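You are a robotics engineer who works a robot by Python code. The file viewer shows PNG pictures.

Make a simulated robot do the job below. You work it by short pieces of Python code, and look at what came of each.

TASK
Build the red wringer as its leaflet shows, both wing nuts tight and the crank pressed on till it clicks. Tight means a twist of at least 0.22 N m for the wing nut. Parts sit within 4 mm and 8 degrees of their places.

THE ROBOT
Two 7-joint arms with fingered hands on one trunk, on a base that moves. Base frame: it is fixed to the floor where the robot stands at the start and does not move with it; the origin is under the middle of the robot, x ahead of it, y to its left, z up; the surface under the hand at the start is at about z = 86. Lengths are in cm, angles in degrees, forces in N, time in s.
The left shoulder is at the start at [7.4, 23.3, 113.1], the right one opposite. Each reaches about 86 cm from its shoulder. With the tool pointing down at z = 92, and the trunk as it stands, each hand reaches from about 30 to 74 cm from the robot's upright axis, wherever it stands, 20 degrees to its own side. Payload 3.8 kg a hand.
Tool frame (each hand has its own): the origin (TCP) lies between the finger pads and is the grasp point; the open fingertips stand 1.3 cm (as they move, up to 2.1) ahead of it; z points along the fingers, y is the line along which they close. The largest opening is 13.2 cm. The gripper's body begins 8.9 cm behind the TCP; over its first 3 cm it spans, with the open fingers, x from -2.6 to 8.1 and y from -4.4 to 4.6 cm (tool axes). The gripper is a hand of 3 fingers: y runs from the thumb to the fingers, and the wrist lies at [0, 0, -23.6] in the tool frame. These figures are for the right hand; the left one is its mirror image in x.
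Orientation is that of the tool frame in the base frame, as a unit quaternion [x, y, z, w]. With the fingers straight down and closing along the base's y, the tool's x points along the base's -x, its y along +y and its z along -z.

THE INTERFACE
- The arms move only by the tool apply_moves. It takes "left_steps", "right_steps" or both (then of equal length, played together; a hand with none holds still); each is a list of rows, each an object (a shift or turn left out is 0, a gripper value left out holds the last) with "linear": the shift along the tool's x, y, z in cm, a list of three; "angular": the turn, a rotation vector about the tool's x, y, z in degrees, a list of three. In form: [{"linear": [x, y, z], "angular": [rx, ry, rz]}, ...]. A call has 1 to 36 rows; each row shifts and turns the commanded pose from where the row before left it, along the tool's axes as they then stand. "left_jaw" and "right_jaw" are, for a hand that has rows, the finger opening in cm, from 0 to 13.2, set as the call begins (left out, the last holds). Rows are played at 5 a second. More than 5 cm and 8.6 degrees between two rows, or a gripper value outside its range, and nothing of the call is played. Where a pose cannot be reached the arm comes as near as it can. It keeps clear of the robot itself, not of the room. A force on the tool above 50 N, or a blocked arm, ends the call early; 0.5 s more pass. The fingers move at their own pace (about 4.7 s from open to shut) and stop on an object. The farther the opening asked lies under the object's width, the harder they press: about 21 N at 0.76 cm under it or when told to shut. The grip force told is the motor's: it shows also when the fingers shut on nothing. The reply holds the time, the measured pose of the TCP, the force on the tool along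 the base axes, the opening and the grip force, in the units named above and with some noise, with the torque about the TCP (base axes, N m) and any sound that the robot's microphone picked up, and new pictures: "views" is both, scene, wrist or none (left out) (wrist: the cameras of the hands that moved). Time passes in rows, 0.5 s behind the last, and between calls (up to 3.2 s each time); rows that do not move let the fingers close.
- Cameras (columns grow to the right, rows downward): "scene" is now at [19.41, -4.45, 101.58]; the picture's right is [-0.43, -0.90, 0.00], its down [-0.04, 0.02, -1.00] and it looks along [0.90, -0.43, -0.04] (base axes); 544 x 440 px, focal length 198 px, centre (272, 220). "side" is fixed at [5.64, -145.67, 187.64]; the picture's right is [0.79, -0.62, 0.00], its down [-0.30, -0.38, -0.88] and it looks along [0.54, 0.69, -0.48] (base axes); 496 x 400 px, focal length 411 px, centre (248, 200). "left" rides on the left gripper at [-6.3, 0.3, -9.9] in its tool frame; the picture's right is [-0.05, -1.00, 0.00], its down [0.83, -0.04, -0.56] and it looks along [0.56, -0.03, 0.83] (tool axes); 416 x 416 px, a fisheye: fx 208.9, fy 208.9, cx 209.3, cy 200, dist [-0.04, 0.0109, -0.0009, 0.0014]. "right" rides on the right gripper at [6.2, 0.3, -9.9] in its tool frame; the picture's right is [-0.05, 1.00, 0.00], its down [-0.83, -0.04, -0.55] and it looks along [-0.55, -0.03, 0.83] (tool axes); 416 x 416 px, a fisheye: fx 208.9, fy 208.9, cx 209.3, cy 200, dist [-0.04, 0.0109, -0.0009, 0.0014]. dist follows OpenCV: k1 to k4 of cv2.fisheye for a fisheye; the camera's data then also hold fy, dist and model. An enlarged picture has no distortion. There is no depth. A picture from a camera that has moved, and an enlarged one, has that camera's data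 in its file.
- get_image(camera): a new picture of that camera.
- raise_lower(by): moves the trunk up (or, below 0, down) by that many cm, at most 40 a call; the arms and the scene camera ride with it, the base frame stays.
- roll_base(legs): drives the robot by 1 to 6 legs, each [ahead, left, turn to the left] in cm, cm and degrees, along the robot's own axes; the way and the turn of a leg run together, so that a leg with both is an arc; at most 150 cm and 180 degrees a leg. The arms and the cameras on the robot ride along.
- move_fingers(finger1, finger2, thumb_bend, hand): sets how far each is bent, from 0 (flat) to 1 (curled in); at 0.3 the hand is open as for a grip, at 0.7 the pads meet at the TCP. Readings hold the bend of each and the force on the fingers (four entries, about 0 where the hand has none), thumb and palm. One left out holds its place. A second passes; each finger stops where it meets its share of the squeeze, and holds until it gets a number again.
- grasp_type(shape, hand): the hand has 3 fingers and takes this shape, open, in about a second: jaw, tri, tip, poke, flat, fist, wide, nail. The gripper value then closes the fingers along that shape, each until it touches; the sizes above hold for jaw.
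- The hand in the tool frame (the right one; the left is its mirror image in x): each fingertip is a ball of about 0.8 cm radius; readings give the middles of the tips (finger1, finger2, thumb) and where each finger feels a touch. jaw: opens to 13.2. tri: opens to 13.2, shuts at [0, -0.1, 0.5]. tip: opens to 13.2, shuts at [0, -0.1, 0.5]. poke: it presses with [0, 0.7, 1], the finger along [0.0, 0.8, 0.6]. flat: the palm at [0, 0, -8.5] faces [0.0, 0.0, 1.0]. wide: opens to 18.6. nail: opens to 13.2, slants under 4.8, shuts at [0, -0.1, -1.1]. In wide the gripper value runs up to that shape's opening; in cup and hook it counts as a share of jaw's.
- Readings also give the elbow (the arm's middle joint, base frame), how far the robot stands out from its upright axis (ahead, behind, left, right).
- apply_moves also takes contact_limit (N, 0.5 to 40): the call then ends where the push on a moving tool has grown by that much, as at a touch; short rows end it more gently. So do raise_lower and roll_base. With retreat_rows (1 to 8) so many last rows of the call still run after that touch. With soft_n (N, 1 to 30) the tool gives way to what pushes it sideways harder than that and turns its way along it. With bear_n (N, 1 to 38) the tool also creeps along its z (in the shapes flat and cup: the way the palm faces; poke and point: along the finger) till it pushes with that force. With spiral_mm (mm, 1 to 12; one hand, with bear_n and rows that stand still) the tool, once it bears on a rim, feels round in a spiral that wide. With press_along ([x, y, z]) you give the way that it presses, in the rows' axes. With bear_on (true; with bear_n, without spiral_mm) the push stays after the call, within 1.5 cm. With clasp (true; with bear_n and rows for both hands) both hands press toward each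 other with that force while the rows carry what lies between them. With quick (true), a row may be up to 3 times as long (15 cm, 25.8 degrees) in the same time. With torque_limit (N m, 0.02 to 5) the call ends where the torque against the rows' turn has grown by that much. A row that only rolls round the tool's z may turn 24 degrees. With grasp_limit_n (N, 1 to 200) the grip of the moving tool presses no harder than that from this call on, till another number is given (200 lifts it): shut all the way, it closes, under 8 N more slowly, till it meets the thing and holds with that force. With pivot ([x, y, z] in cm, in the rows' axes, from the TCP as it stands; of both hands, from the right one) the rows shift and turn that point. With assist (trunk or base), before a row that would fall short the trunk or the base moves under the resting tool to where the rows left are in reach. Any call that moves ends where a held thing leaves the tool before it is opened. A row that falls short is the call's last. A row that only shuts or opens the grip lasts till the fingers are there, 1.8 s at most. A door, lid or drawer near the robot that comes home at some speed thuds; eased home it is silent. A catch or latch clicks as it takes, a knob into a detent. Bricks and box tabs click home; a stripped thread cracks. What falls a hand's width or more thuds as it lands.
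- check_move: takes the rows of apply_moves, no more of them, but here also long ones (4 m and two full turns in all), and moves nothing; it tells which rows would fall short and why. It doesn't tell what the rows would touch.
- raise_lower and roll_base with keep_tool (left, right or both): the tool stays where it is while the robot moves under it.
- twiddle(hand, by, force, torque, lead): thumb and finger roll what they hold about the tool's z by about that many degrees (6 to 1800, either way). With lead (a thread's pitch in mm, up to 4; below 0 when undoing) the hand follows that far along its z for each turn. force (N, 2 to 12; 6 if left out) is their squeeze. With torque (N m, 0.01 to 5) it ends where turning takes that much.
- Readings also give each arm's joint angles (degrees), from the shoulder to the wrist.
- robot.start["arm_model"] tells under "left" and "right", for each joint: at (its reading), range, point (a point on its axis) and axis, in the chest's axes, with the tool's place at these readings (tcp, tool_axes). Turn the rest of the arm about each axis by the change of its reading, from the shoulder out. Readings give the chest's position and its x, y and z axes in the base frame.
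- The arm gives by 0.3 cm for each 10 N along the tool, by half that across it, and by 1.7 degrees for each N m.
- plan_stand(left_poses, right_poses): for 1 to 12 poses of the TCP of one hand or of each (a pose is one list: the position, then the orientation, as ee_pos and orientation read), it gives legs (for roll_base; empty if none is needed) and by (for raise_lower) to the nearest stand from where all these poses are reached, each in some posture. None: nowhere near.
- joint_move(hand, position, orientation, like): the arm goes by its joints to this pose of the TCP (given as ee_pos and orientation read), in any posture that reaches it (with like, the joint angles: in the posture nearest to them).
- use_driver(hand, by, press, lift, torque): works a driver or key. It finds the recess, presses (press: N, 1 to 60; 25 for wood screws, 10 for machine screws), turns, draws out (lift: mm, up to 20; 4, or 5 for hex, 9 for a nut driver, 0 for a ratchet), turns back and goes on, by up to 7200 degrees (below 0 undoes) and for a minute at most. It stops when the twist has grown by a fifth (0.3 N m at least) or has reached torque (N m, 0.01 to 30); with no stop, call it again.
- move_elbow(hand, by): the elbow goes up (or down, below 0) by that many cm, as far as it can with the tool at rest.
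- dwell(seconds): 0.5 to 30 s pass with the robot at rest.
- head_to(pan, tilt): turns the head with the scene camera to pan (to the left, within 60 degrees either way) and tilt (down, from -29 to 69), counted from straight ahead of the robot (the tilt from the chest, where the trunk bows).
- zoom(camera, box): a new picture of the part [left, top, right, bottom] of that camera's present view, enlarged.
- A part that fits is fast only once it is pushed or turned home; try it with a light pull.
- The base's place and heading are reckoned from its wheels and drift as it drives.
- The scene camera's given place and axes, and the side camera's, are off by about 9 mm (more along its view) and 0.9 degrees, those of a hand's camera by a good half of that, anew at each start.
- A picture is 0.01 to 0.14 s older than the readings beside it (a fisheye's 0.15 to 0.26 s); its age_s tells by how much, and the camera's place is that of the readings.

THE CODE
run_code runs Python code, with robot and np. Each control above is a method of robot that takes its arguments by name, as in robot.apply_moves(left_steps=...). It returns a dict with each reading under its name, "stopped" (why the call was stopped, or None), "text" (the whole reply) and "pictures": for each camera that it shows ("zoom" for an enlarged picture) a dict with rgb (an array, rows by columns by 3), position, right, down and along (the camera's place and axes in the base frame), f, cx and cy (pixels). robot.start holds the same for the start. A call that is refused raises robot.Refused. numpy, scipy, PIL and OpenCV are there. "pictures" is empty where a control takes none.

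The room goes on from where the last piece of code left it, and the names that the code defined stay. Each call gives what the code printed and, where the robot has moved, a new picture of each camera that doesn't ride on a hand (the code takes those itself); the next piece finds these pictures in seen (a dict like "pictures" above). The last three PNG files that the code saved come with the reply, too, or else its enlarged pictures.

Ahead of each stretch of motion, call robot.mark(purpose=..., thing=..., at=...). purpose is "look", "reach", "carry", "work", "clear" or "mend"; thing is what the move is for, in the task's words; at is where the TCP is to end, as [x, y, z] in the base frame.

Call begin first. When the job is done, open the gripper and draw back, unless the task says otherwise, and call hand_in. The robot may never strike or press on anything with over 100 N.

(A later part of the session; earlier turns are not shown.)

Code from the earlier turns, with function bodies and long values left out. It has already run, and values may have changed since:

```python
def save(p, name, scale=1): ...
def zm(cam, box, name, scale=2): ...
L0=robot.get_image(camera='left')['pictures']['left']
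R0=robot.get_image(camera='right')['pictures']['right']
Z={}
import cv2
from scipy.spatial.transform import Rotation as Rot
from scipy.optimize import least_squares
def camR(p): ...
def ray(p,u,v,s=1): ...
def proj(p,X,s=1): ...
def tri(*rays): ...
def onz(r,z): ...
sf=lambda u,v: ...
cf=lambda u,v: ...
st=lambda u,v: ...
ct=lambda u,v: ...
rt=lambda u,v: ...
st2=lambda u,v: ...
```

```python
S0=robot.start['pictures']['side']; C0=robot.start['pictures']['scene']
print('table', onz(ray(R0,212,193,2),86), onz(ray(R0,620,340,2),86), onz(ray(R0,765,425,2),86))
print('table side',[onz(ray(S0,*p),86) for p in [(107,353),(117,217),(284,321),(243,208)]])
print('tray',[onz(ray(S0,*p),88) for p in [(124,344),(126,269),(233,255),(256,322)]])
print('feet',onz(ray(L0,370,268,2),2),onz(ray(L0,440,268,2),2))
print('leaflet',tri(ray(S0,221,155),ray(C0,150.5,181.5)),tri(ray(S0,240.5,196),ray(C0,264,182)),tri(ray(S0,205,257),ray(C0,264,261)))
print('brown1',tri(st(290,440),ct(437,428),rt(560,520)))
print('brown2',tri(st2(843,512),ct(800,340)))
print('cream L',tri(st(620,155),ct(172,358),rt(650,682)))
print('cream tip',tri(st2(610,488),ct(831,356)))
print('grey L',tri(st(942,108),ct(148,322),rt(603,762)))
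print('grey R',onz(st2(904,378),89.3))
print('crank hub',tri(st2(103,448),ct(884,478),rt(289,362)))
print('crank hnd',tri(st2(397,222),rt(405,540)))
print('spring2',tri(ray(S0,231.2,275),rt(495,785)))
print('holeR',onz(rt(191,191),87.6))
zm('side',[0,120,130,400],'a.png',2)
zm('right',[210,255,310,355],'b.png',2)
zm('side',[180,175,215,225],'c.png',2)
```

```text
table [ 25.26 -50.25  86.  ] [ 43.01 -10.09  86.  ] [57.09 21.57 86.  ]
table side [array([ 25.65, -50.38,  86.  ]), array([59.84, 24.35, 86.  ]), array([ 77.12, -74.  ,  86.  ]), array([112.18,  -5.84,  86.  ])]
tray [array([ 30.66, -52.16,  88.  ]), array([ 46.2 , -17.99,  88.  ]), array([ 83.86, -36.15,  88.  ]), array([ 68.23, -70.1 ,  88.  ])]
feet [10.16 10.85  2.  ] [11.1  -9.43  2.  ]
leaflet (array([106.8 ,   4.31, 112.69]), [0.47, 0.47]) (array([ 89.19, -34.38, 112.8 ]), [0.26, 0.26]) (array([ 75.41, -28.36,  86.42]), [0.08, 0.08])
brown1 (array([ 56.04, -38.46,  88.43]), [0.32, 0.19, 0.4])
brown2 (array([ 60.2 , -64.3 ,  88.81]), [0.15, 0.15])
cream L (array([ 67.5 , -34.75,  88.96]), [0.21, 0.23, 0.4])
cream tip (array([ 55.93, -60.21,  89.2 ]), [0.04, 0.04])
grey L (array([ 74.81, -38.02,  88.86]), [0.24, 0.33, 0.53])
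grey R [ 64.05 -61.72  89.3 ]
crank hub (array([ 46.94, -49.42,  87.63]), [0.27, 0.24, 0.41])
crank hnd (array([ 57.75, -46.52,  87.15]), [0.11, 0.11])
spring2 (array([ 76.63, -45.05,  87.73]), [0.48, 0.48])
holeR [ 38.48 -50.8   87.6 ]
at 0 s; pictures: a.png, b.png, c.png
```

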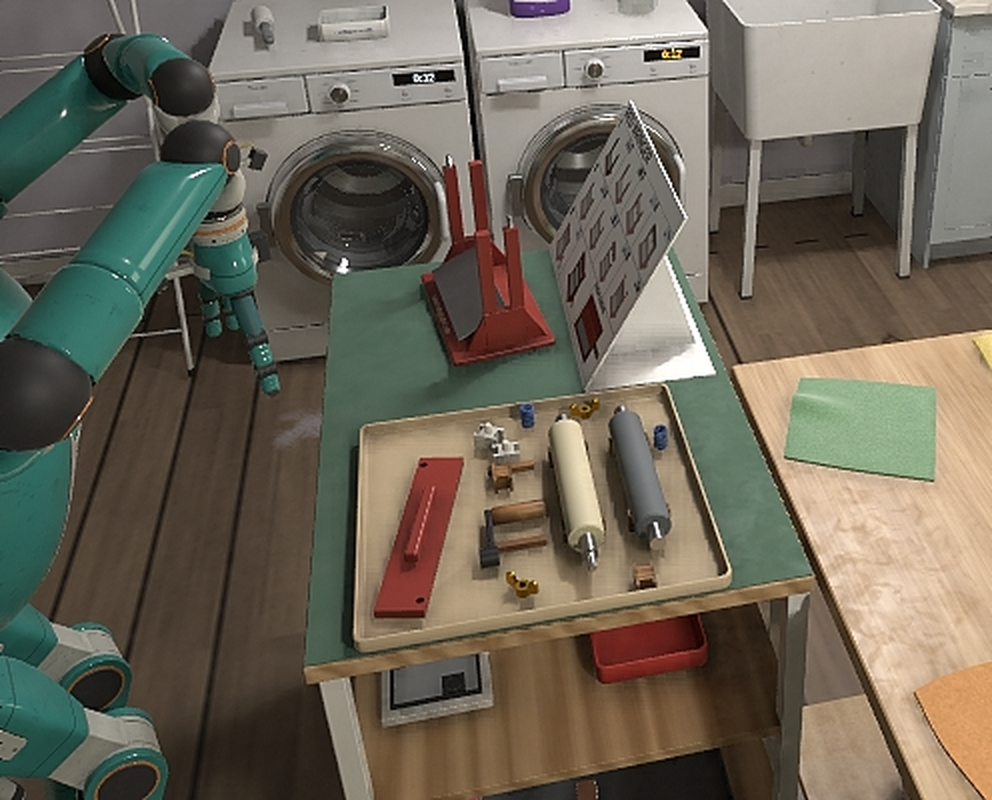

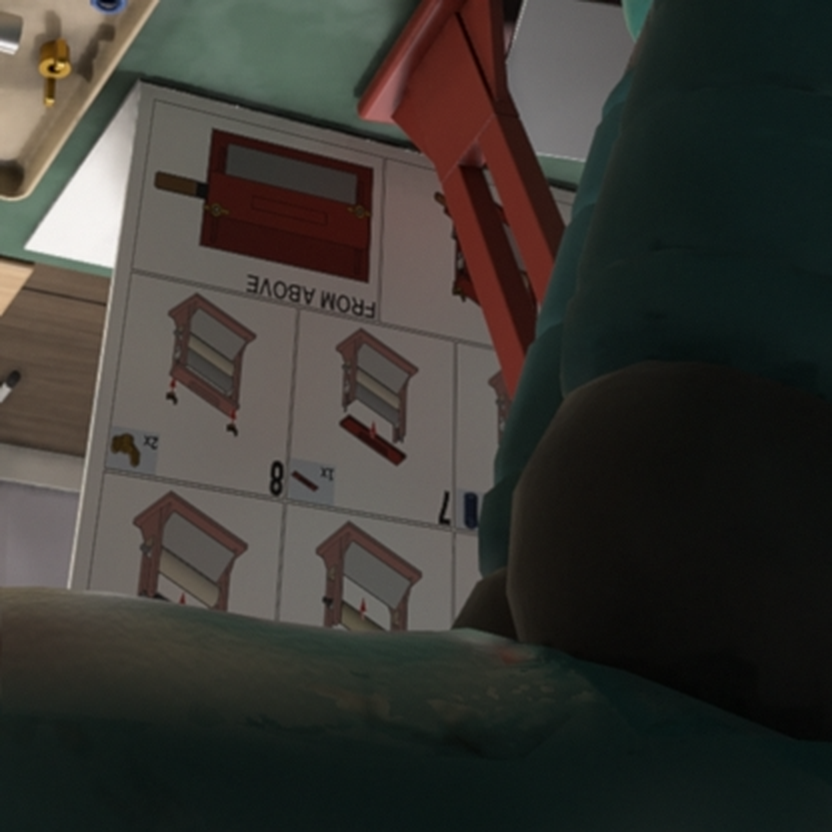

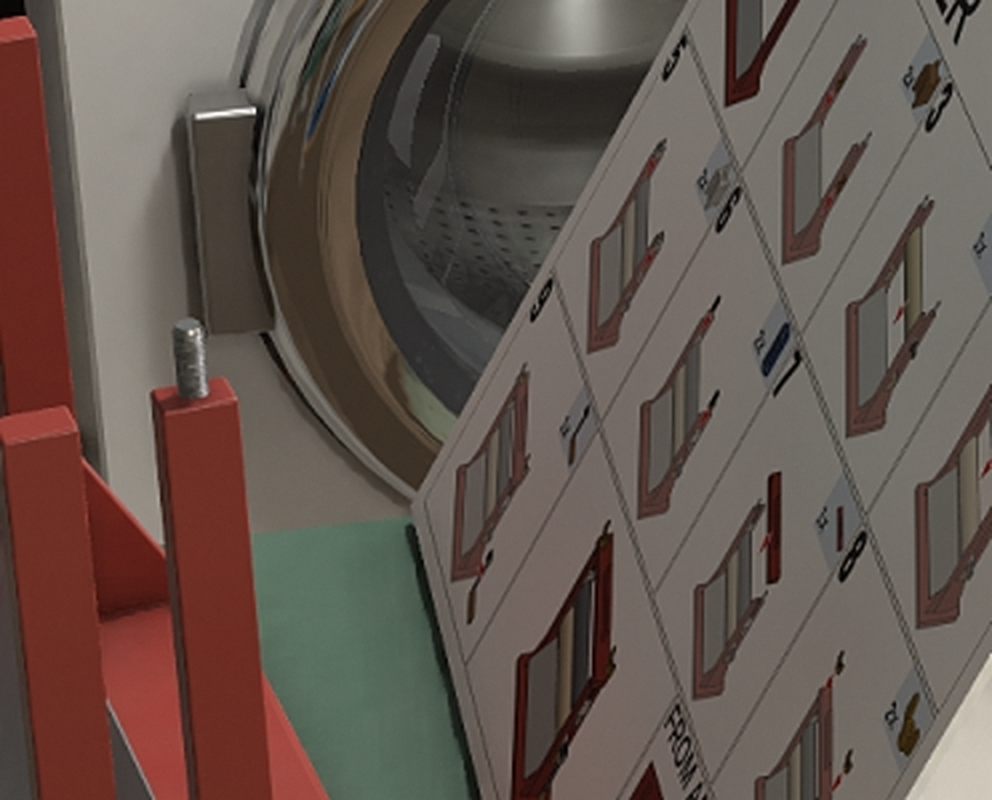

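```python
zs=zm('side',[0,240,110,400],'a.png',2)
zl=zm('left',[110,120,310,350],'b.png',2)
print('knee R',tri(ray(S0,39,390),ray(L0,478,342,2)))
print('knee L',tri(ray(S0,31,358),ray(L0,376,338,2)))
AM=robot.start['arm_model']
def fk(hand,q,chest=None,full=False):
    m=AM[hand]; R=np.eye(3); t=np.zeros(3); pts=[]
    for i in range(7):
        p=np.array(m['point'][i]); a=np.array(m['axis'][i]); a/=np.linalg.norm(a)
        pts.append(R@p+t)
        Ri=Rot.from_rotvec(a*np.radians(q[i]-m['at'][i])).as_matrix()
        t=t+R@(p-Ri@p); R=R@Ri
    tcp=R@np.array(m['tcp'])+t; T=R@np.array(m['tool_axes']).T
    cp,cR=chest
    if full: return cR@tcp+cp, cR@T, [cR@p+cp for p in pts]
    return cR@tcp+cp, cR@T
def chest_of(r): return np.array(r['chest position']), np.array(r['chest axes']).T
ch0=chest_of(robot.start)
print(fk('right',robot.start['right_joint angles'],ch0,True))
print(fk('right',[0,0,0,2,0,0,0],ch0,True))
print(fk('right',[0,0,0,90,0,0,0],ch0,True))
```

```text
knee R (array([  7.2 , -14.71,  45.93]), [1.37, 1.37])
knee L (array([ 7.64,  5.14, 45.  ]), [0.26, 0.26])
(array([ 31.01, -31.22, 113.62]), array([[-1.,  0.,  0.],
       [ 0.,  1., -0.],
       [-0., -0., -1.]]), [array([  4.77, -17.47, 110.66]), array([  6.01, -24.26, 110.56]), array([  6.35, -32.42, 115.72]), array([  9.47, -50.44, 129.28]), array([ 17.14, -45.46, 133.25]), array([ 30.95, -31.22, 137.26]), array([ 30.97, -31.22, 131.76])])
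(array([-25.94, -24.37,  30.63]), array([[ 0.  ,  0.94, -0.35],
       [ 1.  , -0.  , -0.  ],
       [-0.  , -0.35, -0.94]]), [array([  4.77, -17.47, 110.66]), array([  4.77, -24.37, 110.67]), array([  1.12, -24.37, 101.72]), array([ -4.69, -24.37,  79.71]), array([-10.75, -24.37,  71.8 ]), array([-17.76, -24.37,  52.81]), array([-19.67, -24.37,  47.65])])
(array([ 43.62, -24.38,  56.76]), array([[ 0.  ,  0.38,  0.93],
       [ 1.  , -0.  , -0.  ],
       [ 0.  ,  0.93, -0.38]]), [array([  4.77, -17.47, 110.66]), array([  4.77, -24.37, 110.67]), array([  1.12, -24.37, 101.72]), array([ -4.69, -24.37,  79.71]), array([  3.  , -24.37,  73.37]), array([ 21.74, -24.38,  65.71]), array([ 26.83, -24.38,  63.62])])
at 0 s; pictures: a.png, b.png
```

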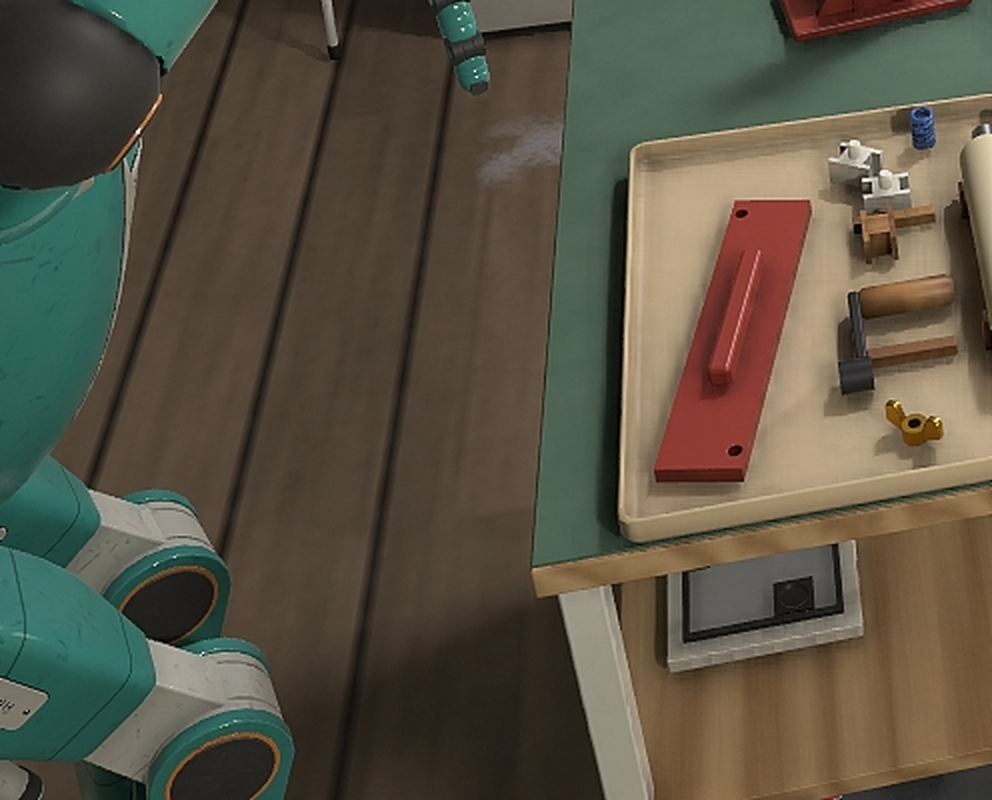

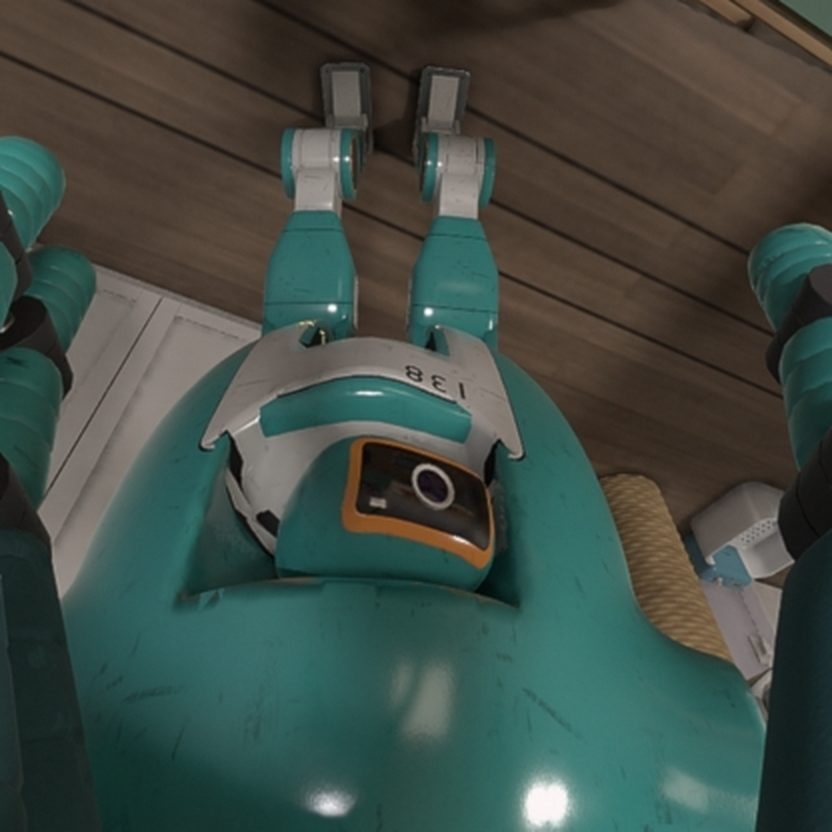

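```python
def ony(r,y):
    o,d=r; return o+d*(y-o[1])/d[1]
print([ony(ray(zs,u,v,2),-3) for u,v in [(138,170),(133,240),(120,330),(85,420),(50,460)]])
def Rpose(psi,phi=0,roll=0):
    ps,ph=np.radians([psi,phi]); u=np.array([np.cos(ps),np.sin(ps),0]); up=np.array([0,0,1.])
    x=np.cos(ph)*u+np.sin(ph)*up; z=np.sin(ph)*u-np.cos(ph)*up; y=np.cross(z,x)
    return Rot.from_rotvec(u*np.radians(roll)).as_matrix()@np.stack([x,y,z],1)
def Rz(a): return Rot.from_euler('z',a,degrees=True).as_matrix()
def ik(hand,p,R,chest,q0):
    lo,hi=np.array(AM[hand]['range']).T
    def f(q):
        t,T=fk(hand,q,chest)
        m=np.minimum(q-lo,hi-q)
        return np.r_[(t-p)*10,np.degrees(Rot.from_matrix(T@R.T).as_rotvec())*5,np.maximum(0,25-m)*0.1,(q-q0)*0.002]
    s=least_squares(f,np.clip(q0,lo+1,hi-1),bounds=(lo,hi))
    return s.x,np.linalg.norm(s.fun[:3])/10,np.linalg.norm(s.fun[3:6])/5
poses={'br1':([56,-38.5,88.5],-115,25),'slotR':([72,-12,109],-16,25),'br2':([60.2,-64.3,88.5],-115,25),'slotL':([78.5,10.5,109],-16,25),
'cream':([62.1,-46.5,89],-115,0),'mid':([75.2,-0.7,111],-106,0),'midlow':([75.2,-0.7,96],-106,0),'grey':([69.4,-49.9,89],-115,0),'w1':([58.7,-30.5,88.5],-62,10),'sp2':([76.6,-45,89],-25,0),
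'nut1':([72,-33,88],-30,0),'nutL':([76.5,11,110],-16,0),'nut2':([49,-56,88],-80,0),'nutR':([74,-12.6,110],-16,0),'bar':([43.7,-40.5,88.5],-128,0),'crank':([48,-50,88],-25,0),'crankon':([70,-17,96],-106,0)}
def chest_at(x,y,h,dz):
    return Rz(h)@(ch0[0]-np.array([0.38,0.14,0]))+np.array([x,y,dz]), Rz(h)@ch0[1]
for stand in [(25,6,0,7),(22,0,-8,7),(20,-5,-10,7)]:
    print(stand, 'a',stand[0]*.909-stand[1]*.416)
    ch=chest_at(*stand); 
    for k,(p,ps,ph) in poses.items():
        q,e,ea=ik('right',np.array(p),Rpose(ps,ph),ch,np.array([70,60,40,80,0,70,0.]))
        pts=fk('right',q,ch,True)[2]
        print('  ',k,np.round(q),round(e,1),round(ea,1),'elbow',np.round(pts[3]),'d',round(np.linalg.norm(pts[5]-pts[1]),1))
```

```text
[array([15.35, -3.  , 91.46]), array([13.63, -3.  , 85.76]), array([10.96, -3.  , 78.46]), array([ 6.9 , -3.  , 71.79]), array([ 3.93, -3.  , 69.55])]
(25, 6, 0, 7) a 20.229000000000003
   br1 [ 75. -20.  75. 130. 106.  96. -57.] 0.0 0.0 elbow [52. -3. 98.] d 31.8
   slotR [123.  73. -78. 127. -93.  90.   7.] 0.0 0.0 elbow [ 55. -38. 131.] d 33.2
   br2 [107.  33. 122.  83.  78.  52. -64.] 0.0 0.0 elbow [ 63. -26. 118.] d 50.4
   slotL [131.  31. -84.  87. -93.  90.   9.] 0.0 0.0 elbow [ 62. -16. 131.] d 49.1
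   cream [  1.  92.  10. 103. -90.  79.  39.] 0.0 0.0 elbow [ 33. -51. 118.] d 43.3
   mid [132.  51. -87.  89. -66.  90.  81.] 0.0 0.0 elbow [ 60. -27. 133.] d 48.6
   midlow [105.  46. -72.  95. -89.  90.  87.] 0.0 0.0 elbow [ 63. -28. 120.] d 46.3
   grey [ 37.  88. -19.  84. -92.  84.  30.] 0.0 0.0 elbow [ 40. -49. 116.] d 50.2
   w1 [  27.   87.  -15.  137. -110.   91.   28.] 0.0 0.0 elbow [ 38. -50. 114.] d 28.3
   sp2 [ 58.  78. -32.  75. -99.  90. -57.] 0.0 0.0 elbow [ 47. -46. 113.] d 52.8
   nut1 [  53.   78.  -31.  102. -100.   90.  -27.] 0.0 0.0 elbow [ 45. -47. 112.] d 43.8
   nutL [134.  30. -88.  69. -65.  90.  -8.] 0.0 0.0 elbow [ 62. -15. 132.] d 54.5
   nut2 [ -25.   69.   44.  103. -101.   90.  -18.] 0.0 0.0 elbow [ 20. -49. 112.] d 43.2
   nutR [129.  70. -88. 100. -67.  90. -17.] 0.0 0.0 elbow [ 56. -36. 132.] d 44.4
   bar [ -42.   67.   47.  138. -102.   84.   58.] 0.0 0.0 elbow [ 15. -48. 116.] d 27.7
   crank [ -29.   67.   45.  117. -102.   90.  -62.] 0.0 0.0 elbow [ 18. -48. 112.] d 37.6
   crankon [ 90.  74. -61. 116. -88.  90.  78.] 0.0 0.0 elbow [ 54. -42. 120.] d 38.0
(22, 0, -8, 7) a 19.998
   br1 [ 59. -23.  39. 119. 108. 114. -37.] 0.0 0.0 elbow [ 42. -12.  94.] d 36.5
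   slotR [125.  50. -78. 109. -96.  90.   4.] 0.0 0.0 elbow [ 53. -38. 130.] d 41.0
   br2 [ 98.   9. 101.  84.  92.  71. -53.] 0.0 0.0 elbow [ 57. -26. 110.] d 50.2
   slotL [132.   6. -78.  53. -98.  90.  -7.] 0.0 0.0 elbow [ 55. -13. 128.] d 58.1
   cream [ 51.  80. -29. 102. -98.  90.  48.] 0.0 0.0 elbow [ 34. -56. 113.] d 43.5
   mid [137.  25. -92.  60. -61.  90.  69.] 0.0 0.0 elbow [ 55. -23. 133.] d 56.7
   midlow [112.  22. -74.  68. -90.  90.  77.] 0.0 0.0 elbow [ 58. -25. 120.] d 54.8
   grey [ 67.  73. -41.  81. -99.  90.  37.] 0.0 0.0 elbow [ 40. -53. 113.] d 51.1
   w1 [  78.   74.  -63.  129. -108.   91.   38.] 0.0 0.0 elbow [ 42. -53. 115.] d 32.1
   sp2 [  81.   62.  -52.   66. -101.   90.  -53.] 0.0 0.0 elbow [ 47. -48. 113.] d 55.3
   nut1 [  79.   61.  -55.   91. -101.   90.  -23.] 0.0 0.0 elbow [ 46. -49. 112.] d 47.8
   nutL [ 139.   -7. -101.   12.  -51.   97.  -35.] 0.6 1.0 elbow [ 52.  -6. 127.] d 62.3
   nut2 [ -4.  85.  19. 108. -96.  84.  -3.] 0.0 0.0 elbow [ 19. -57. 115.] d 41.1
   nutR [131.  46. -88.  79. -67.  90. -21.] 0.0 0.0 elbow [ 54. -35. 132.] d 51.5
   bar [-42. 104.  41. 138. -97.  64.  80.] 0.0 0.0 elbow [ 22. -56. 126.] d 27.8
   crank [-16.  96.  21. 119. -92.  72. -45.] 0.0 0.0 elbow [ 20. -57. 121.] d 36.4
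   crankon [103.  52. -71.  99. -89.  90.  77.] 0.0 0.0 elbow [ 53. -42. 120.] d 44.9
(20, -5, -10, 7) a 20.259999999999998
   br1 [ 56. -23.  29. 111. 112. 115. -25.] 2.7 2.3 elbow [ 39. -17.  93.] d 40.1
   slotR [127.  38. -78.  97. -97.  90.   2.] 0.0 0.0 elbow [ 53. -37. 130.] d 45.6
   br2 [ 84.   1.  75.  85. 107.  90. -45.] 0.0 0.0 elbow [ 51. -30. 103.] d 49.6
   slotL [140. -17. -90.  12. -82.  84. -26.] 0.8 1.3 elbow [ 46.  -8. 126.] d 62.3
   cream [ 66.  75. -43. 102. -99.  90.  56.] 0.0 0.0 elbow [ 35. -59. 113.] d 43.5
   mid [ 144.    4. -119.   30.  -32.   90.   53.] 0.0 0.0 elbow [ 50. -17. 132.] d 61.5
   midlow [116.   7. -74.  44. -90.  90.  68.] 0.0 0.0 elbow [ 54. -22. 120.] d 59.7
   grey [  76.   67.  -50.   80. -100.   90.   43.] 0.0 0.0 elbow [ 40. -56. 113.] d 51.3
   w1 [  90.   63.  -73.  123. -107.   90.   43.] 0.0 0.0 elbow [ 44. -54. 116.] d 34.8
   sp2 [  88.   53.  -56.   62. -102.   90.  -49.] 0.0 0.0 elbow [ 47. -50. 113.] d 56.3
   nut1 [  87.   52.  -60.   85. -102.   90.  -20.] 0.0 0.0 elbow [ 47. -50. 112.] d 49.9
   nutL [139. -11. -92.  11. -59.  92. -32.] 3.7 6.1 elbow [ 48. -10. 127.] d 62.3
   nut2 [ 15.  94.  -5. 114. -93.  77.   8.] 0.0 0.0 elbow [ 21. -62. 118.] d 39.0
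   nutR [133.  32. -90.  65. -64.  90. -25.] 0.0 0.0 elbow [ 53. -33. 132.] d 55.5
   bar [  27.   83.  -13.  143. -103.   91.   89.] 0.0 0.0 elbow [ 23. -62. 112.] d 25.6
   crank [  18.   82.   -1.  124. -101.   90.  -36.] 0.0 0.0 elbow [ 21. -62. 112.] d 34.4
   crankon [107.  40. -73.  88. -89.  90.  77.] 0.0 0.0 elbow [ 53. -42. 120.] d 48.7
at 0 s; pictures: none, as the robot has not moved
```

```python
Z['c0_blocks']=zm('scene',[270,245,360,290],'x1.png',2)
Z['c0_crank']=zm('scene',[340,240,430,290],'x2.png',2)
Z['c0_postL']=zm('scene',[70,180,160,262],'x3.png',2)
Z['c0_postR']=zm('scene',[170,180,260,262],'x4.png',2)
Z['r0_blocks']=zm('right',[165,205,235,275],'x5.png',2)
import os
for f in ['x1','x2','x3','x4','x5']: os.remove(f+'.png')
robot.mark(purpose='reach',thing='the tray of wringer parts',at=[56.7,-23.2,120.5])
r=robot.raise_lower(by=7); print(r['stopped'], r['right_ee_pos'], r['chest position'], r['chest axes'], r['stands out'])
r=robot.roll_base(legs=[[25.6,7.9,0]]); print(r['text'])
LAST=r
```

```text
None [31.22, -31.19, 120.24] [-1.64, -0.04, 118.28] [[0.9921, 0.0001, -0.1258], [-0.0001, 1.0, 0.0001], [0.1258, 0.0, 0.9921]] [46.1, 28.0, 32.5, 48.9]
time: 7.8
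left_ee_pos: [58.22, 4.6, 116.89]
left_orientation: [-0.002, 1.0, 0.0, 0.0]
left_force: [-0.7, -0.1, 0.2]
left_torque: [0.0, -0.02, -0.02]
left_grip_width: 13.21
left_grip_force: 0.0
left_shape: jaw
left_bend: [0.3, 0.3, 0.3]
left_finger forces: [0.0, 0.0, 0.0, 0.1, 0.0, 0.0]
left_fingertips: [[-1.16, 7.39, 0.55], [1.18, 7.41, 0.46], [0.05, -7.48, 0.47]]
left_joint angles: [112.8, 34.6, -61.3, 91.7, -69.5, 104.8, -3.6]
left_elbow: [53.41, 32.97, 132.11]
right_ee_pos: [52.18, -24.55, 120.44]
right_orientation: [-0.002, 1.0, 0.001, 0.001]
right_force: [0.4, 1.4, 0.0]
right_torque: [0.02, 0.03, -0.01]
right_grip_width: 13.17
right_grip_force: 0.1
right_shape: jaw
right_bend: [0.3, 0.3, 0.3]
right_finger forces: [0.0, 0.0, 0.0, 0.1, 0.1, 0.0]
right_fingertips: [[1.13, 7.41, 0.47], [-1.24, 7.43, 0.55], [0.03, -7.47, 0.41]]
right_joint angles: [10.7, 146.7, 11.1, 109.6, -32.1, 82.5, 113.0]
right_elbow: [24.06, -34.58, 145.43]
trunk travel left (down, up): [-48.1, 0.0]
robot x, y, heading: [21.02, 6.54, 0.2]
stands out: [45.8, 28.0, 32.5, 49.0]
chest position: [19.36, 6.63, 118.25]
chest axes: [[0.9926, 0.0013, -0.1215], [-0.0013, 1.0, 0.0], [0.1215, 0.0002, 0.9926]]
head pan, tilt: [-25.4, 2.3]
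stops so far: 1
stopped in leg 1: the robot was blocked (the scanner: something stands in the base's way); the commanded pose is now the measured one
at 8 s; pictures: scene, side, 024_zoom.png, 025_zoom.png, 026_zoom.png
```

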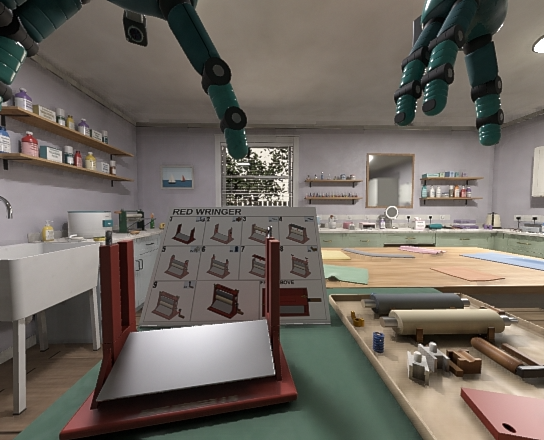

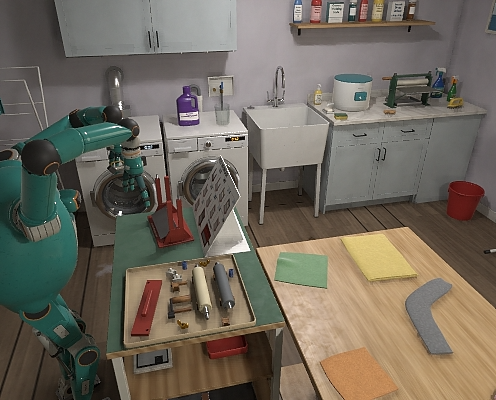

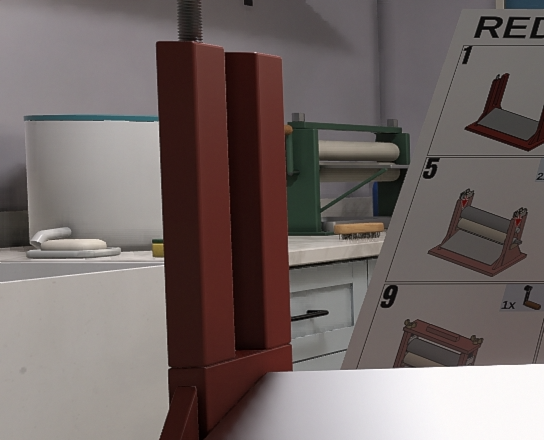

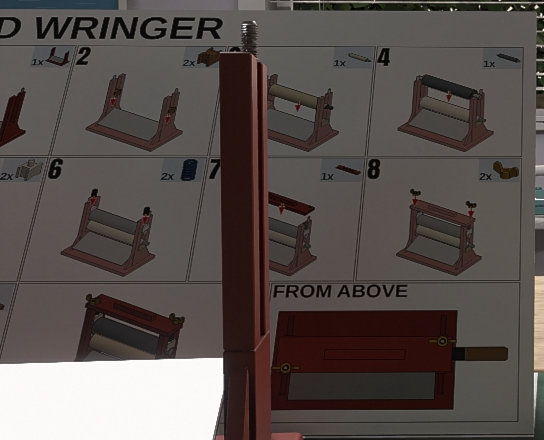

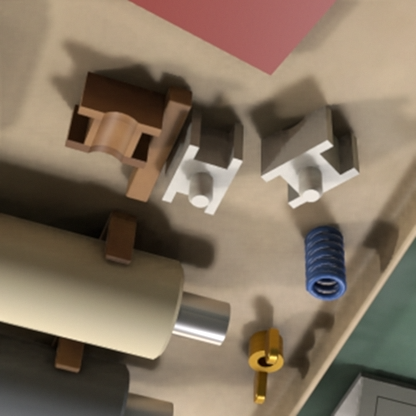

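```python
zm('scene',[135,272,265,332],'a.png',2)
Z['r1_tray']=zm('right',[90,80,250,240],'b.png',2.5)
ch1=chest_of(LAST)
def chest_at(x,y,h):
    return Rz(h-0.2)@(ch1[0]-np.array([21.02,6.54,0]))+np.array([x,y,0]), Rz(h-0.2)@ch1[1]
poses.update({'br1':([56,-38.5,88.5],-115,-12),'slotR':([72,-12,109],-16,15),'br2':([60.2,-64.3,88.5],-115,15),'slotL':([78.5,10.5,110],-16,-12)})
for stand in [(21,6.5,20),(21,6.5,26)]:
    print(stand)
    ch=chest_at(*stand); 
    for k,(p,ps,ph) in poses.items():
        q,e,ea=ik('right',np.array(p),Rpose(ps,ph),ch,np.array([60,80,-30,90,-90,90,0.]))
        pts=fk('right',q,ch,True)[2]
        print('  ',k,np.round(q),round(e,1),round(ea,1),'elbow',np.round(pts[3]),'d',round(np.linalg.norm(pts[5]-pts[1]),1))
```

```text
(21, 6.5, 20)
   br1 [ 42. 131. -90. 119. -48.  30.  16.] 0.0 0.0 elbow [ 36. -43. 135.] d 36.5
   slotR [ 99.  92. -76. 118. -85.  90.  -6.] 0.0 0.0 elbow [ 53. -37. 130.] d 36.9
   br2 [ 23. 112. -76.  70. -56.  52.   5.] 0.0 0.0 elbow [ 43. -44. 128.] d 54.3
   slotL [ 120.   41. -117.   51.  -37.   90.  -30.] 0.0 0.0 elbow [ 60. -10. 134.] d 58.5
   cream [ 37. 122. -78. 100. -59.  46.  23.] 0.0 0.0 elbow [ 40. -43. 132.] d 44.4
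   mid [114.  69. -92.  90. -66.  90.  78.] 0.0 0.0 elbow [ 59. -26. 133.] d 48.2
   midlow [ 79.  64. -65.  96. -90.  90.  84.] 0.0 0.0 elbow [ 61. -27. 120.] d 46.0
   grey [ 28. 109. -61.  77. -58.  58.  17.] 0.0 0.0 elbow [ 44. -44. 127.] d 52.1
   w1 [  2. 124. -33. 134. -99.  45.  35.] 0.0 0.0 elbow [ 43. -41. 134.] d 29.9
   sp2 [ 26.  92. -34.  67. -81.  77. -63.] 0.0 0.0 elbow [ 47. -43. 119.] d 55.0
   nut1 [ 29. 100. -43.  97. -82.  67. -32.] 0.0 0.0 elbow [ 46. -44. 123.] d 45.4
   nutL [113.  49. -91.  72. -66.  90.  -9.] 0.0 0.0 elbow [ 61. -15. 132.] d 53.6
   nut2 [ 17. 129. -91.  99. -16.  31. -62.] 0.0 0.0 elbow [ 39. -42. 136.] d 44.8
   nutR [113.  87. -95.  99. -68.  90. -21.] 0.0 0.0 elbow [ 54. -35. 132.] d 44.7
   bar [ 21. 141. -90. 136. -69.  14.  42.] 0.0 0.0 elbow [ 35. -38. 141.] d 28.7
   crank [  21.  134.  -91.  113.  -32.   24. -100.] 0.0 0.0 elbow [ 37. -41. 138.] d 39.0
   crankon [ 47.  88. -37. 113. -88.  90.  73.] 0.0 0.0 elbow [ 51. -40. 120.] d 39.1
(21, 6.5, 26)
   br1 [ 27. 135. -90. 120. -20.  23. -11.] 0.0 0.0 elbow [ 41. -39. 138.] d 36.0
   slotR [ 95. 101. -72. 123. -84.  91.  -5.] 0.0 0.0 elbow [ 53. -37. 130.] d 34.8
   br2 [ 26. 116. -93.  71. -42.  44.  -4.] 0.0 0.0 elbow [ 46. -42. 130.] d 53.8
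   slotL [ 117.   53. -108.   62.  -47.   90.  -22.] 0.0 0.0 elbow [ 63. -13. 134.] d 56.1
   cream [ 39. 127. -90. 102. -50.  40.  16.] 0.0 0.0 elbow [ 42. -41. 134.] d 43.7
   mid [115.  78. -94.  96. -67.  90.  81.] 0.0 0.0 elbow [ 60. -26. 133.] d 45.9
   midlow [ 72.  73. -60. 102. -89.  90.  87.] 0.0 0.0 elbow [ 63. -28. 120.] d 43.7
   grey [ 33. 117. -79.  81. -45.  51.  10.] 0.0 0.0 elbow [ 47. -41. 130.] d 51.2
   w1 [  40.  127.  -76.  138. -105.   46.   35.] 0.0 0.0 elbow [ 43. -41. 134.] d 27.6
   sp2 [ 23. 106. -52.  72. -61.  63. -67.] 0.0 0.0 elbow [ 50. -41. 125.] d 53.7
   nut1 [ 33. 112. -60. 102. -72.  54. -35.] 0.0 0.0 elbow [ 48. -41. 128.] d 43.8
   nutL [112.  58. -90.  80. -67.  90.  -5.] 0.0 0.0 elbow [ 63. -16. 132.] d 51.2
   nut2 [ -1. 129. -92.  99.  19.  31. -92.] 0.0 0.0 elbow [ 46. -38. 136.] d 44.8
   nutR [ 120.   97. -103.  105.  -68.   90.  -20.] 0.0 0.0 elbow [ 54. -35. 132.] d 42.7
   bar [  4. 142. -92. 136.  39.   7. -65.] 0.0 0.0 elbow [ 43. -34. 141.] d 28.6
   crank [   3.  134.  -92.  114.   15.   21. -144.] 0.0 0.0 elbow [ 45. -37. 138.] d 38.9
   crankon [ 42. 102. -40. 118. -81.  78.  73.] 0.0 0.0 elbow [ 52. -40. 125.] d 37.1
at 8 s; pictures: a.png, b.png
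```

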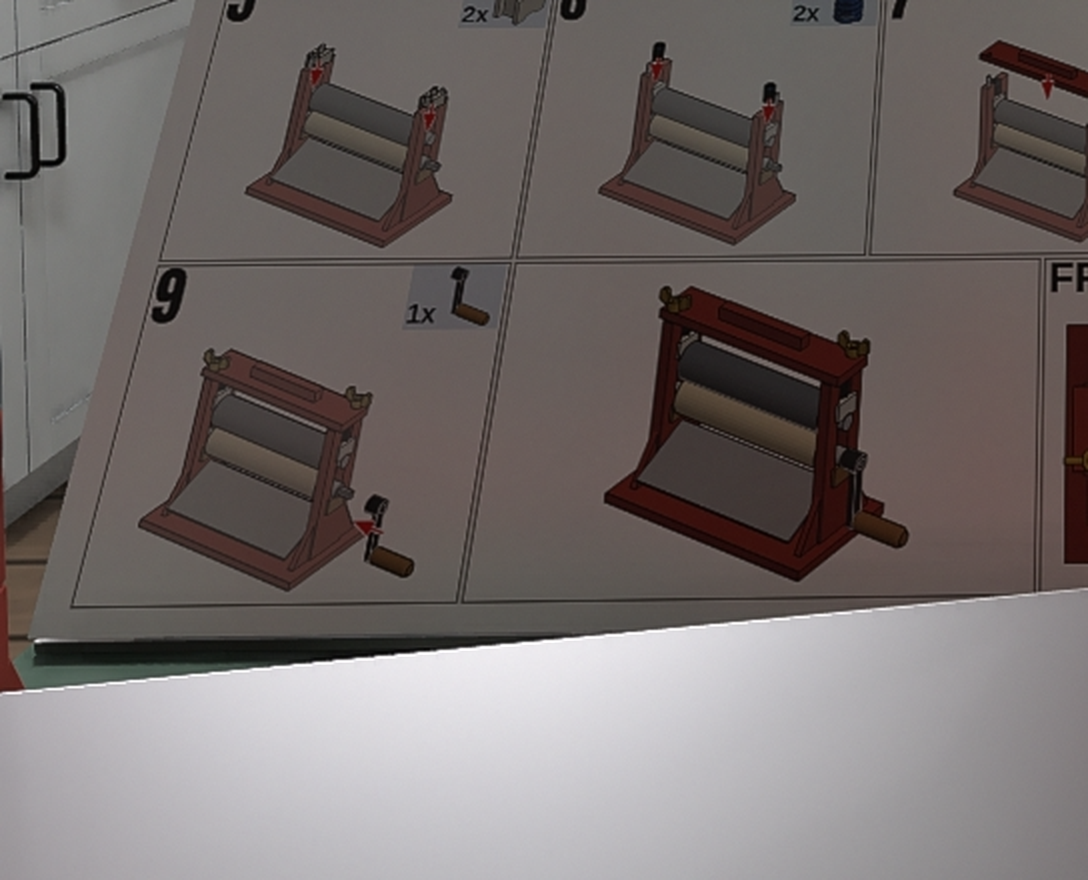

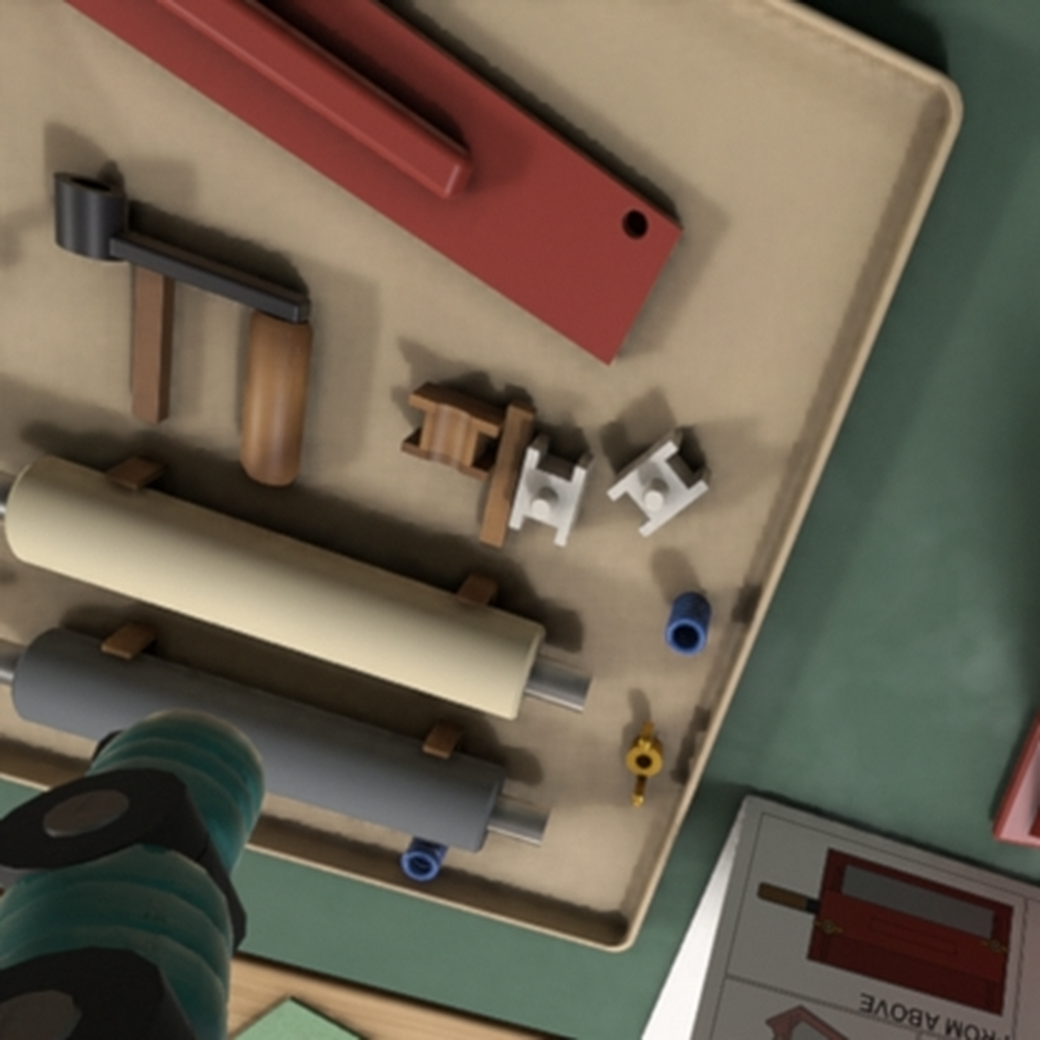

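```python
def zq(cam,box): return robot.zoom(camera=cam, box=[float(b) for b in box])['pictures']['zoom']
Z['r1_blocks']=zq('right',[145,130,215,200])
Z['r1_crank']=zq('right',[90,100,160,170])
Z['r1_far']=zq('right',[145,170,215,240])
Z['r1_br2']=zq('right',[45,150,115,220])
Z['r1_bar']=zq('right',[70,40,210,160])
Z['c1_frame']=zq('scene',[50,215,310,440])
robot.mark(purpose='reach',thing='the wringer frame and the tray',at=[61,-12,120.4])
r=robot.roll_base(legs=[[0,0,20]]); print(r['stopped'], r['robot x, y, heading'])
r=robot.head_to(pan=-55,tilt=15); print(r['text'])
LAST=r
R2=robot.get_image(camera='right')['pictures']['right']; save(R2,'a.png',2)
save(Z['r1_br2'],'b.png',2); save(Z['r1_blocks'],'c.png',2.5)
```

```text
None [20.91, 6.62, 19.9]
time: 10.7
left_ee_pos: [56.55, 17.42, 116.99]
left_orientation: [-0.174, 0.985, -0.001, -0.001]
left_force: [-0.3, 0.6, 0.3]
left_torque: [0.0, 0.02, 0.0]
left_grip_width: 13.21
left_grip_force: 0.0
left_shape: jaw
left_bend: [0.3, 0.3, 0.3]
left_finger forces: [0.0, 0.1, 0.0, 0.0, 0.1, 0.1]
left_fingertips: [[-1.16, 7.39, 0.55], [1.18, 7.41, 0.46], [0.05, -7.48, 0.47]]
left_joint angles: [112.8, 34.6, -61.3, 91.7, -69.5, 104.8, -3.6]
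left_elbow: [42.84, 42.4, 132.12]
right_ee_pos: [60.98, -12.07, 120.5]
right_orientation: [-0.173, 0.985, 0.0, 0.001]
right_force: [-0.2, 0.0, 0.1]
right_torque: [-0.02, -0.02, -0.01]
right_grip_width: 13.17
right_grip_force: 0.1
right_shape: jaw
right_bend: [0.3, 0.3, 0.3]
right_finger forces: [0.1, 0.0, 0.1, 0.0, 0.0, 0.0]
right_fingertips: [[1.13, 7.41, 0.47], [-1.24, 7.43, 0.55], [0.03, -7.47, 0.41]]
right_joint angles: [10.7, 146.7, 11.1, 109.6, -32.1, 82.5, 113.0]
right_elbow: [38.04, -31.49, 145.3]
trunk travel left (down, up): [-48.1, 0.0]
robot x, y, heading: [20.91, 6.62, 19.9]
stands out: [45.8, 28.0, 32.5, 49.0]
chest position: [19.44, 5.89, 118.27]
chest axes: [[0.9331, 0.3384, -0.1215], [-0.341, 0.9401, 0.0], [0.1142, 0.0414, 0.9926]]
head pan, tilt: [-45.8, 15.0]
stops so far: 1
cut short: leg 1
at 11 s; pictures: scene, side, a.png, b.png, c.png
```

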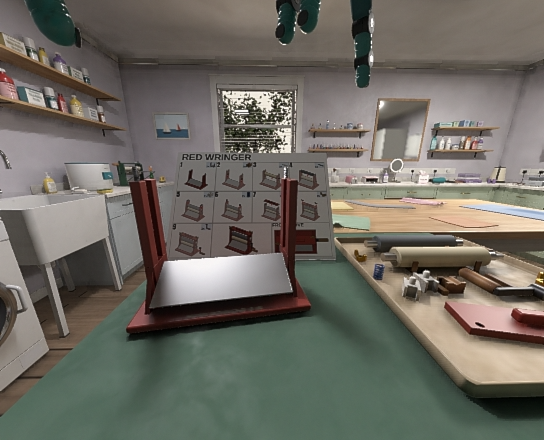

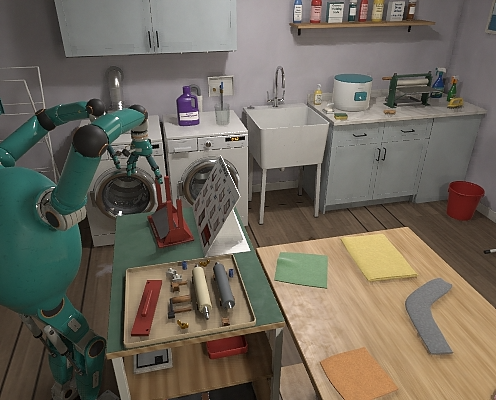

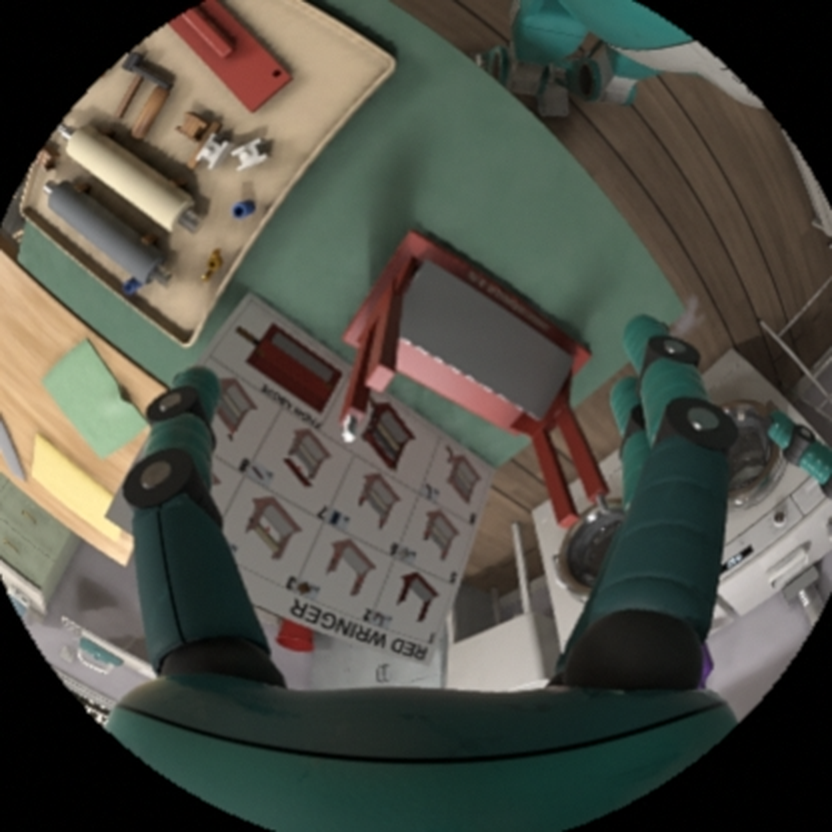

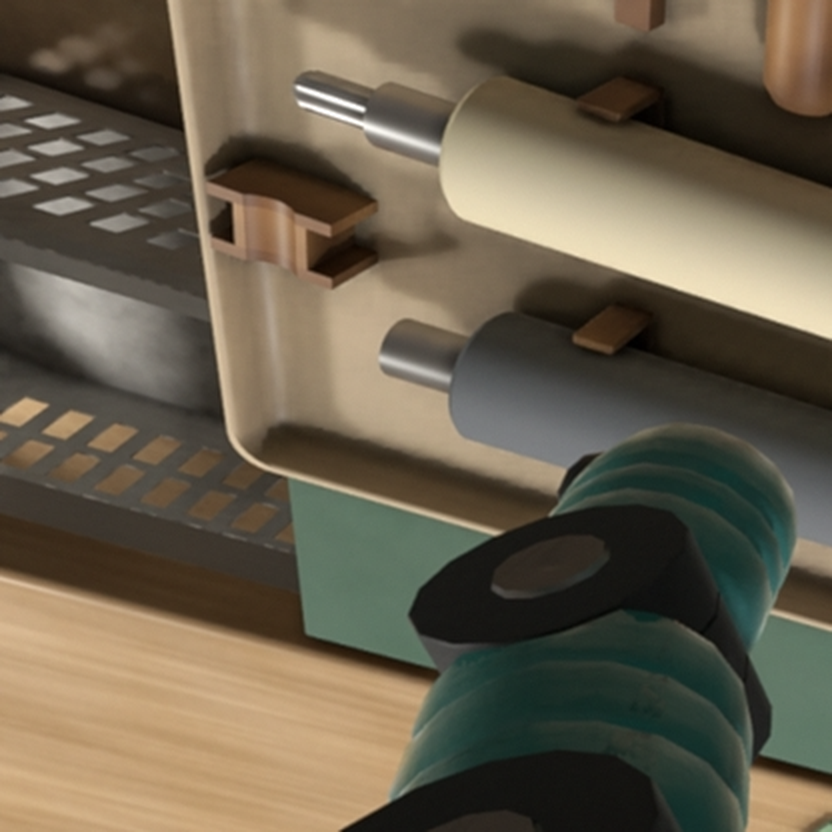

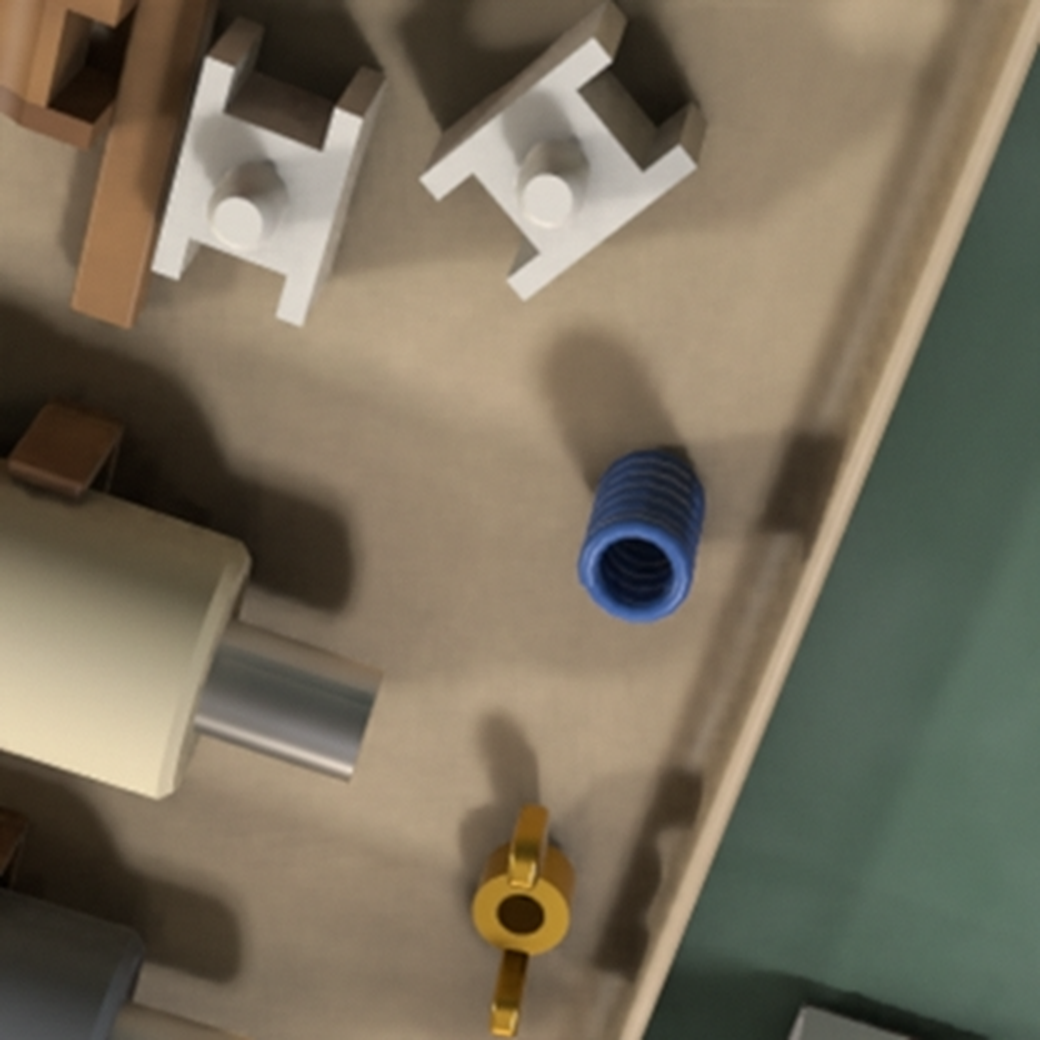

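```python
for i in range(4):
    r=robot.get_image(camera='right'); p=r['pictures']['right']; print(p['position'],np.round(p['along'],4).tolist())
print(r.keys())
for i in range(3):
    r=robot.get_image(camera='scene'); p=r['pictures']['scene']; print(p['position'],np.round(p['along'],4).tolist())
C2=p
L2=robot.get_image(camera='left')['pictures']['left']
def zat(cam,X,w,name=None,s=2):
    p=robot.get_image(camera=cam)['pictures'][cam]
    u,v=proj(p,np.array(X,float)); H,W=p['rgb'].shape[:2]
    h=w*H/W
    u=np.clip(u,w/2,W-w/2); v=np.clip(v,h/2,H-h/2)
    z=zq(cam,[u-w/2,v-h/2,u+w/2,v+h/2]); z['cam']=cam
    if name: save(z,name,s)
    return z
Z['r2_R']=zat('right',[71,-12,98],110,'a.png',2.5)
Z['r2_L']=zat('right',[77,11,97],110,'b.png',2.5)
Z['c2_frame']=zat('scene',[72,1,97],240,'c.png',2)
```

```text
[ 54.87 -13.93 130.29] [0.5328, 0.1648, -0.83]
[ 54.87 -13.93 130.29] [0.5328, 0.1648, -0.83]
[ 54.87 -13.93 130.29] [0.5328, 0.1648, -0.83]
[ 54.87 -13.93 130.29] [0.5328, 0.1648, -0.83]
dict_keys(['stopped', 'text', 'taken', 'pictures'])
[ 40.79   5.67 108.92] [0.869, -0.4221, -0.2583]
[ 40.79   5.67 108.92] [0.869, -0.4221, -0.2583]
[ 40.79   5.67 108.92] [0.869, -0.4221, -0.2583]
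at 11 s; pictures: a.png, b.png, c.png
```

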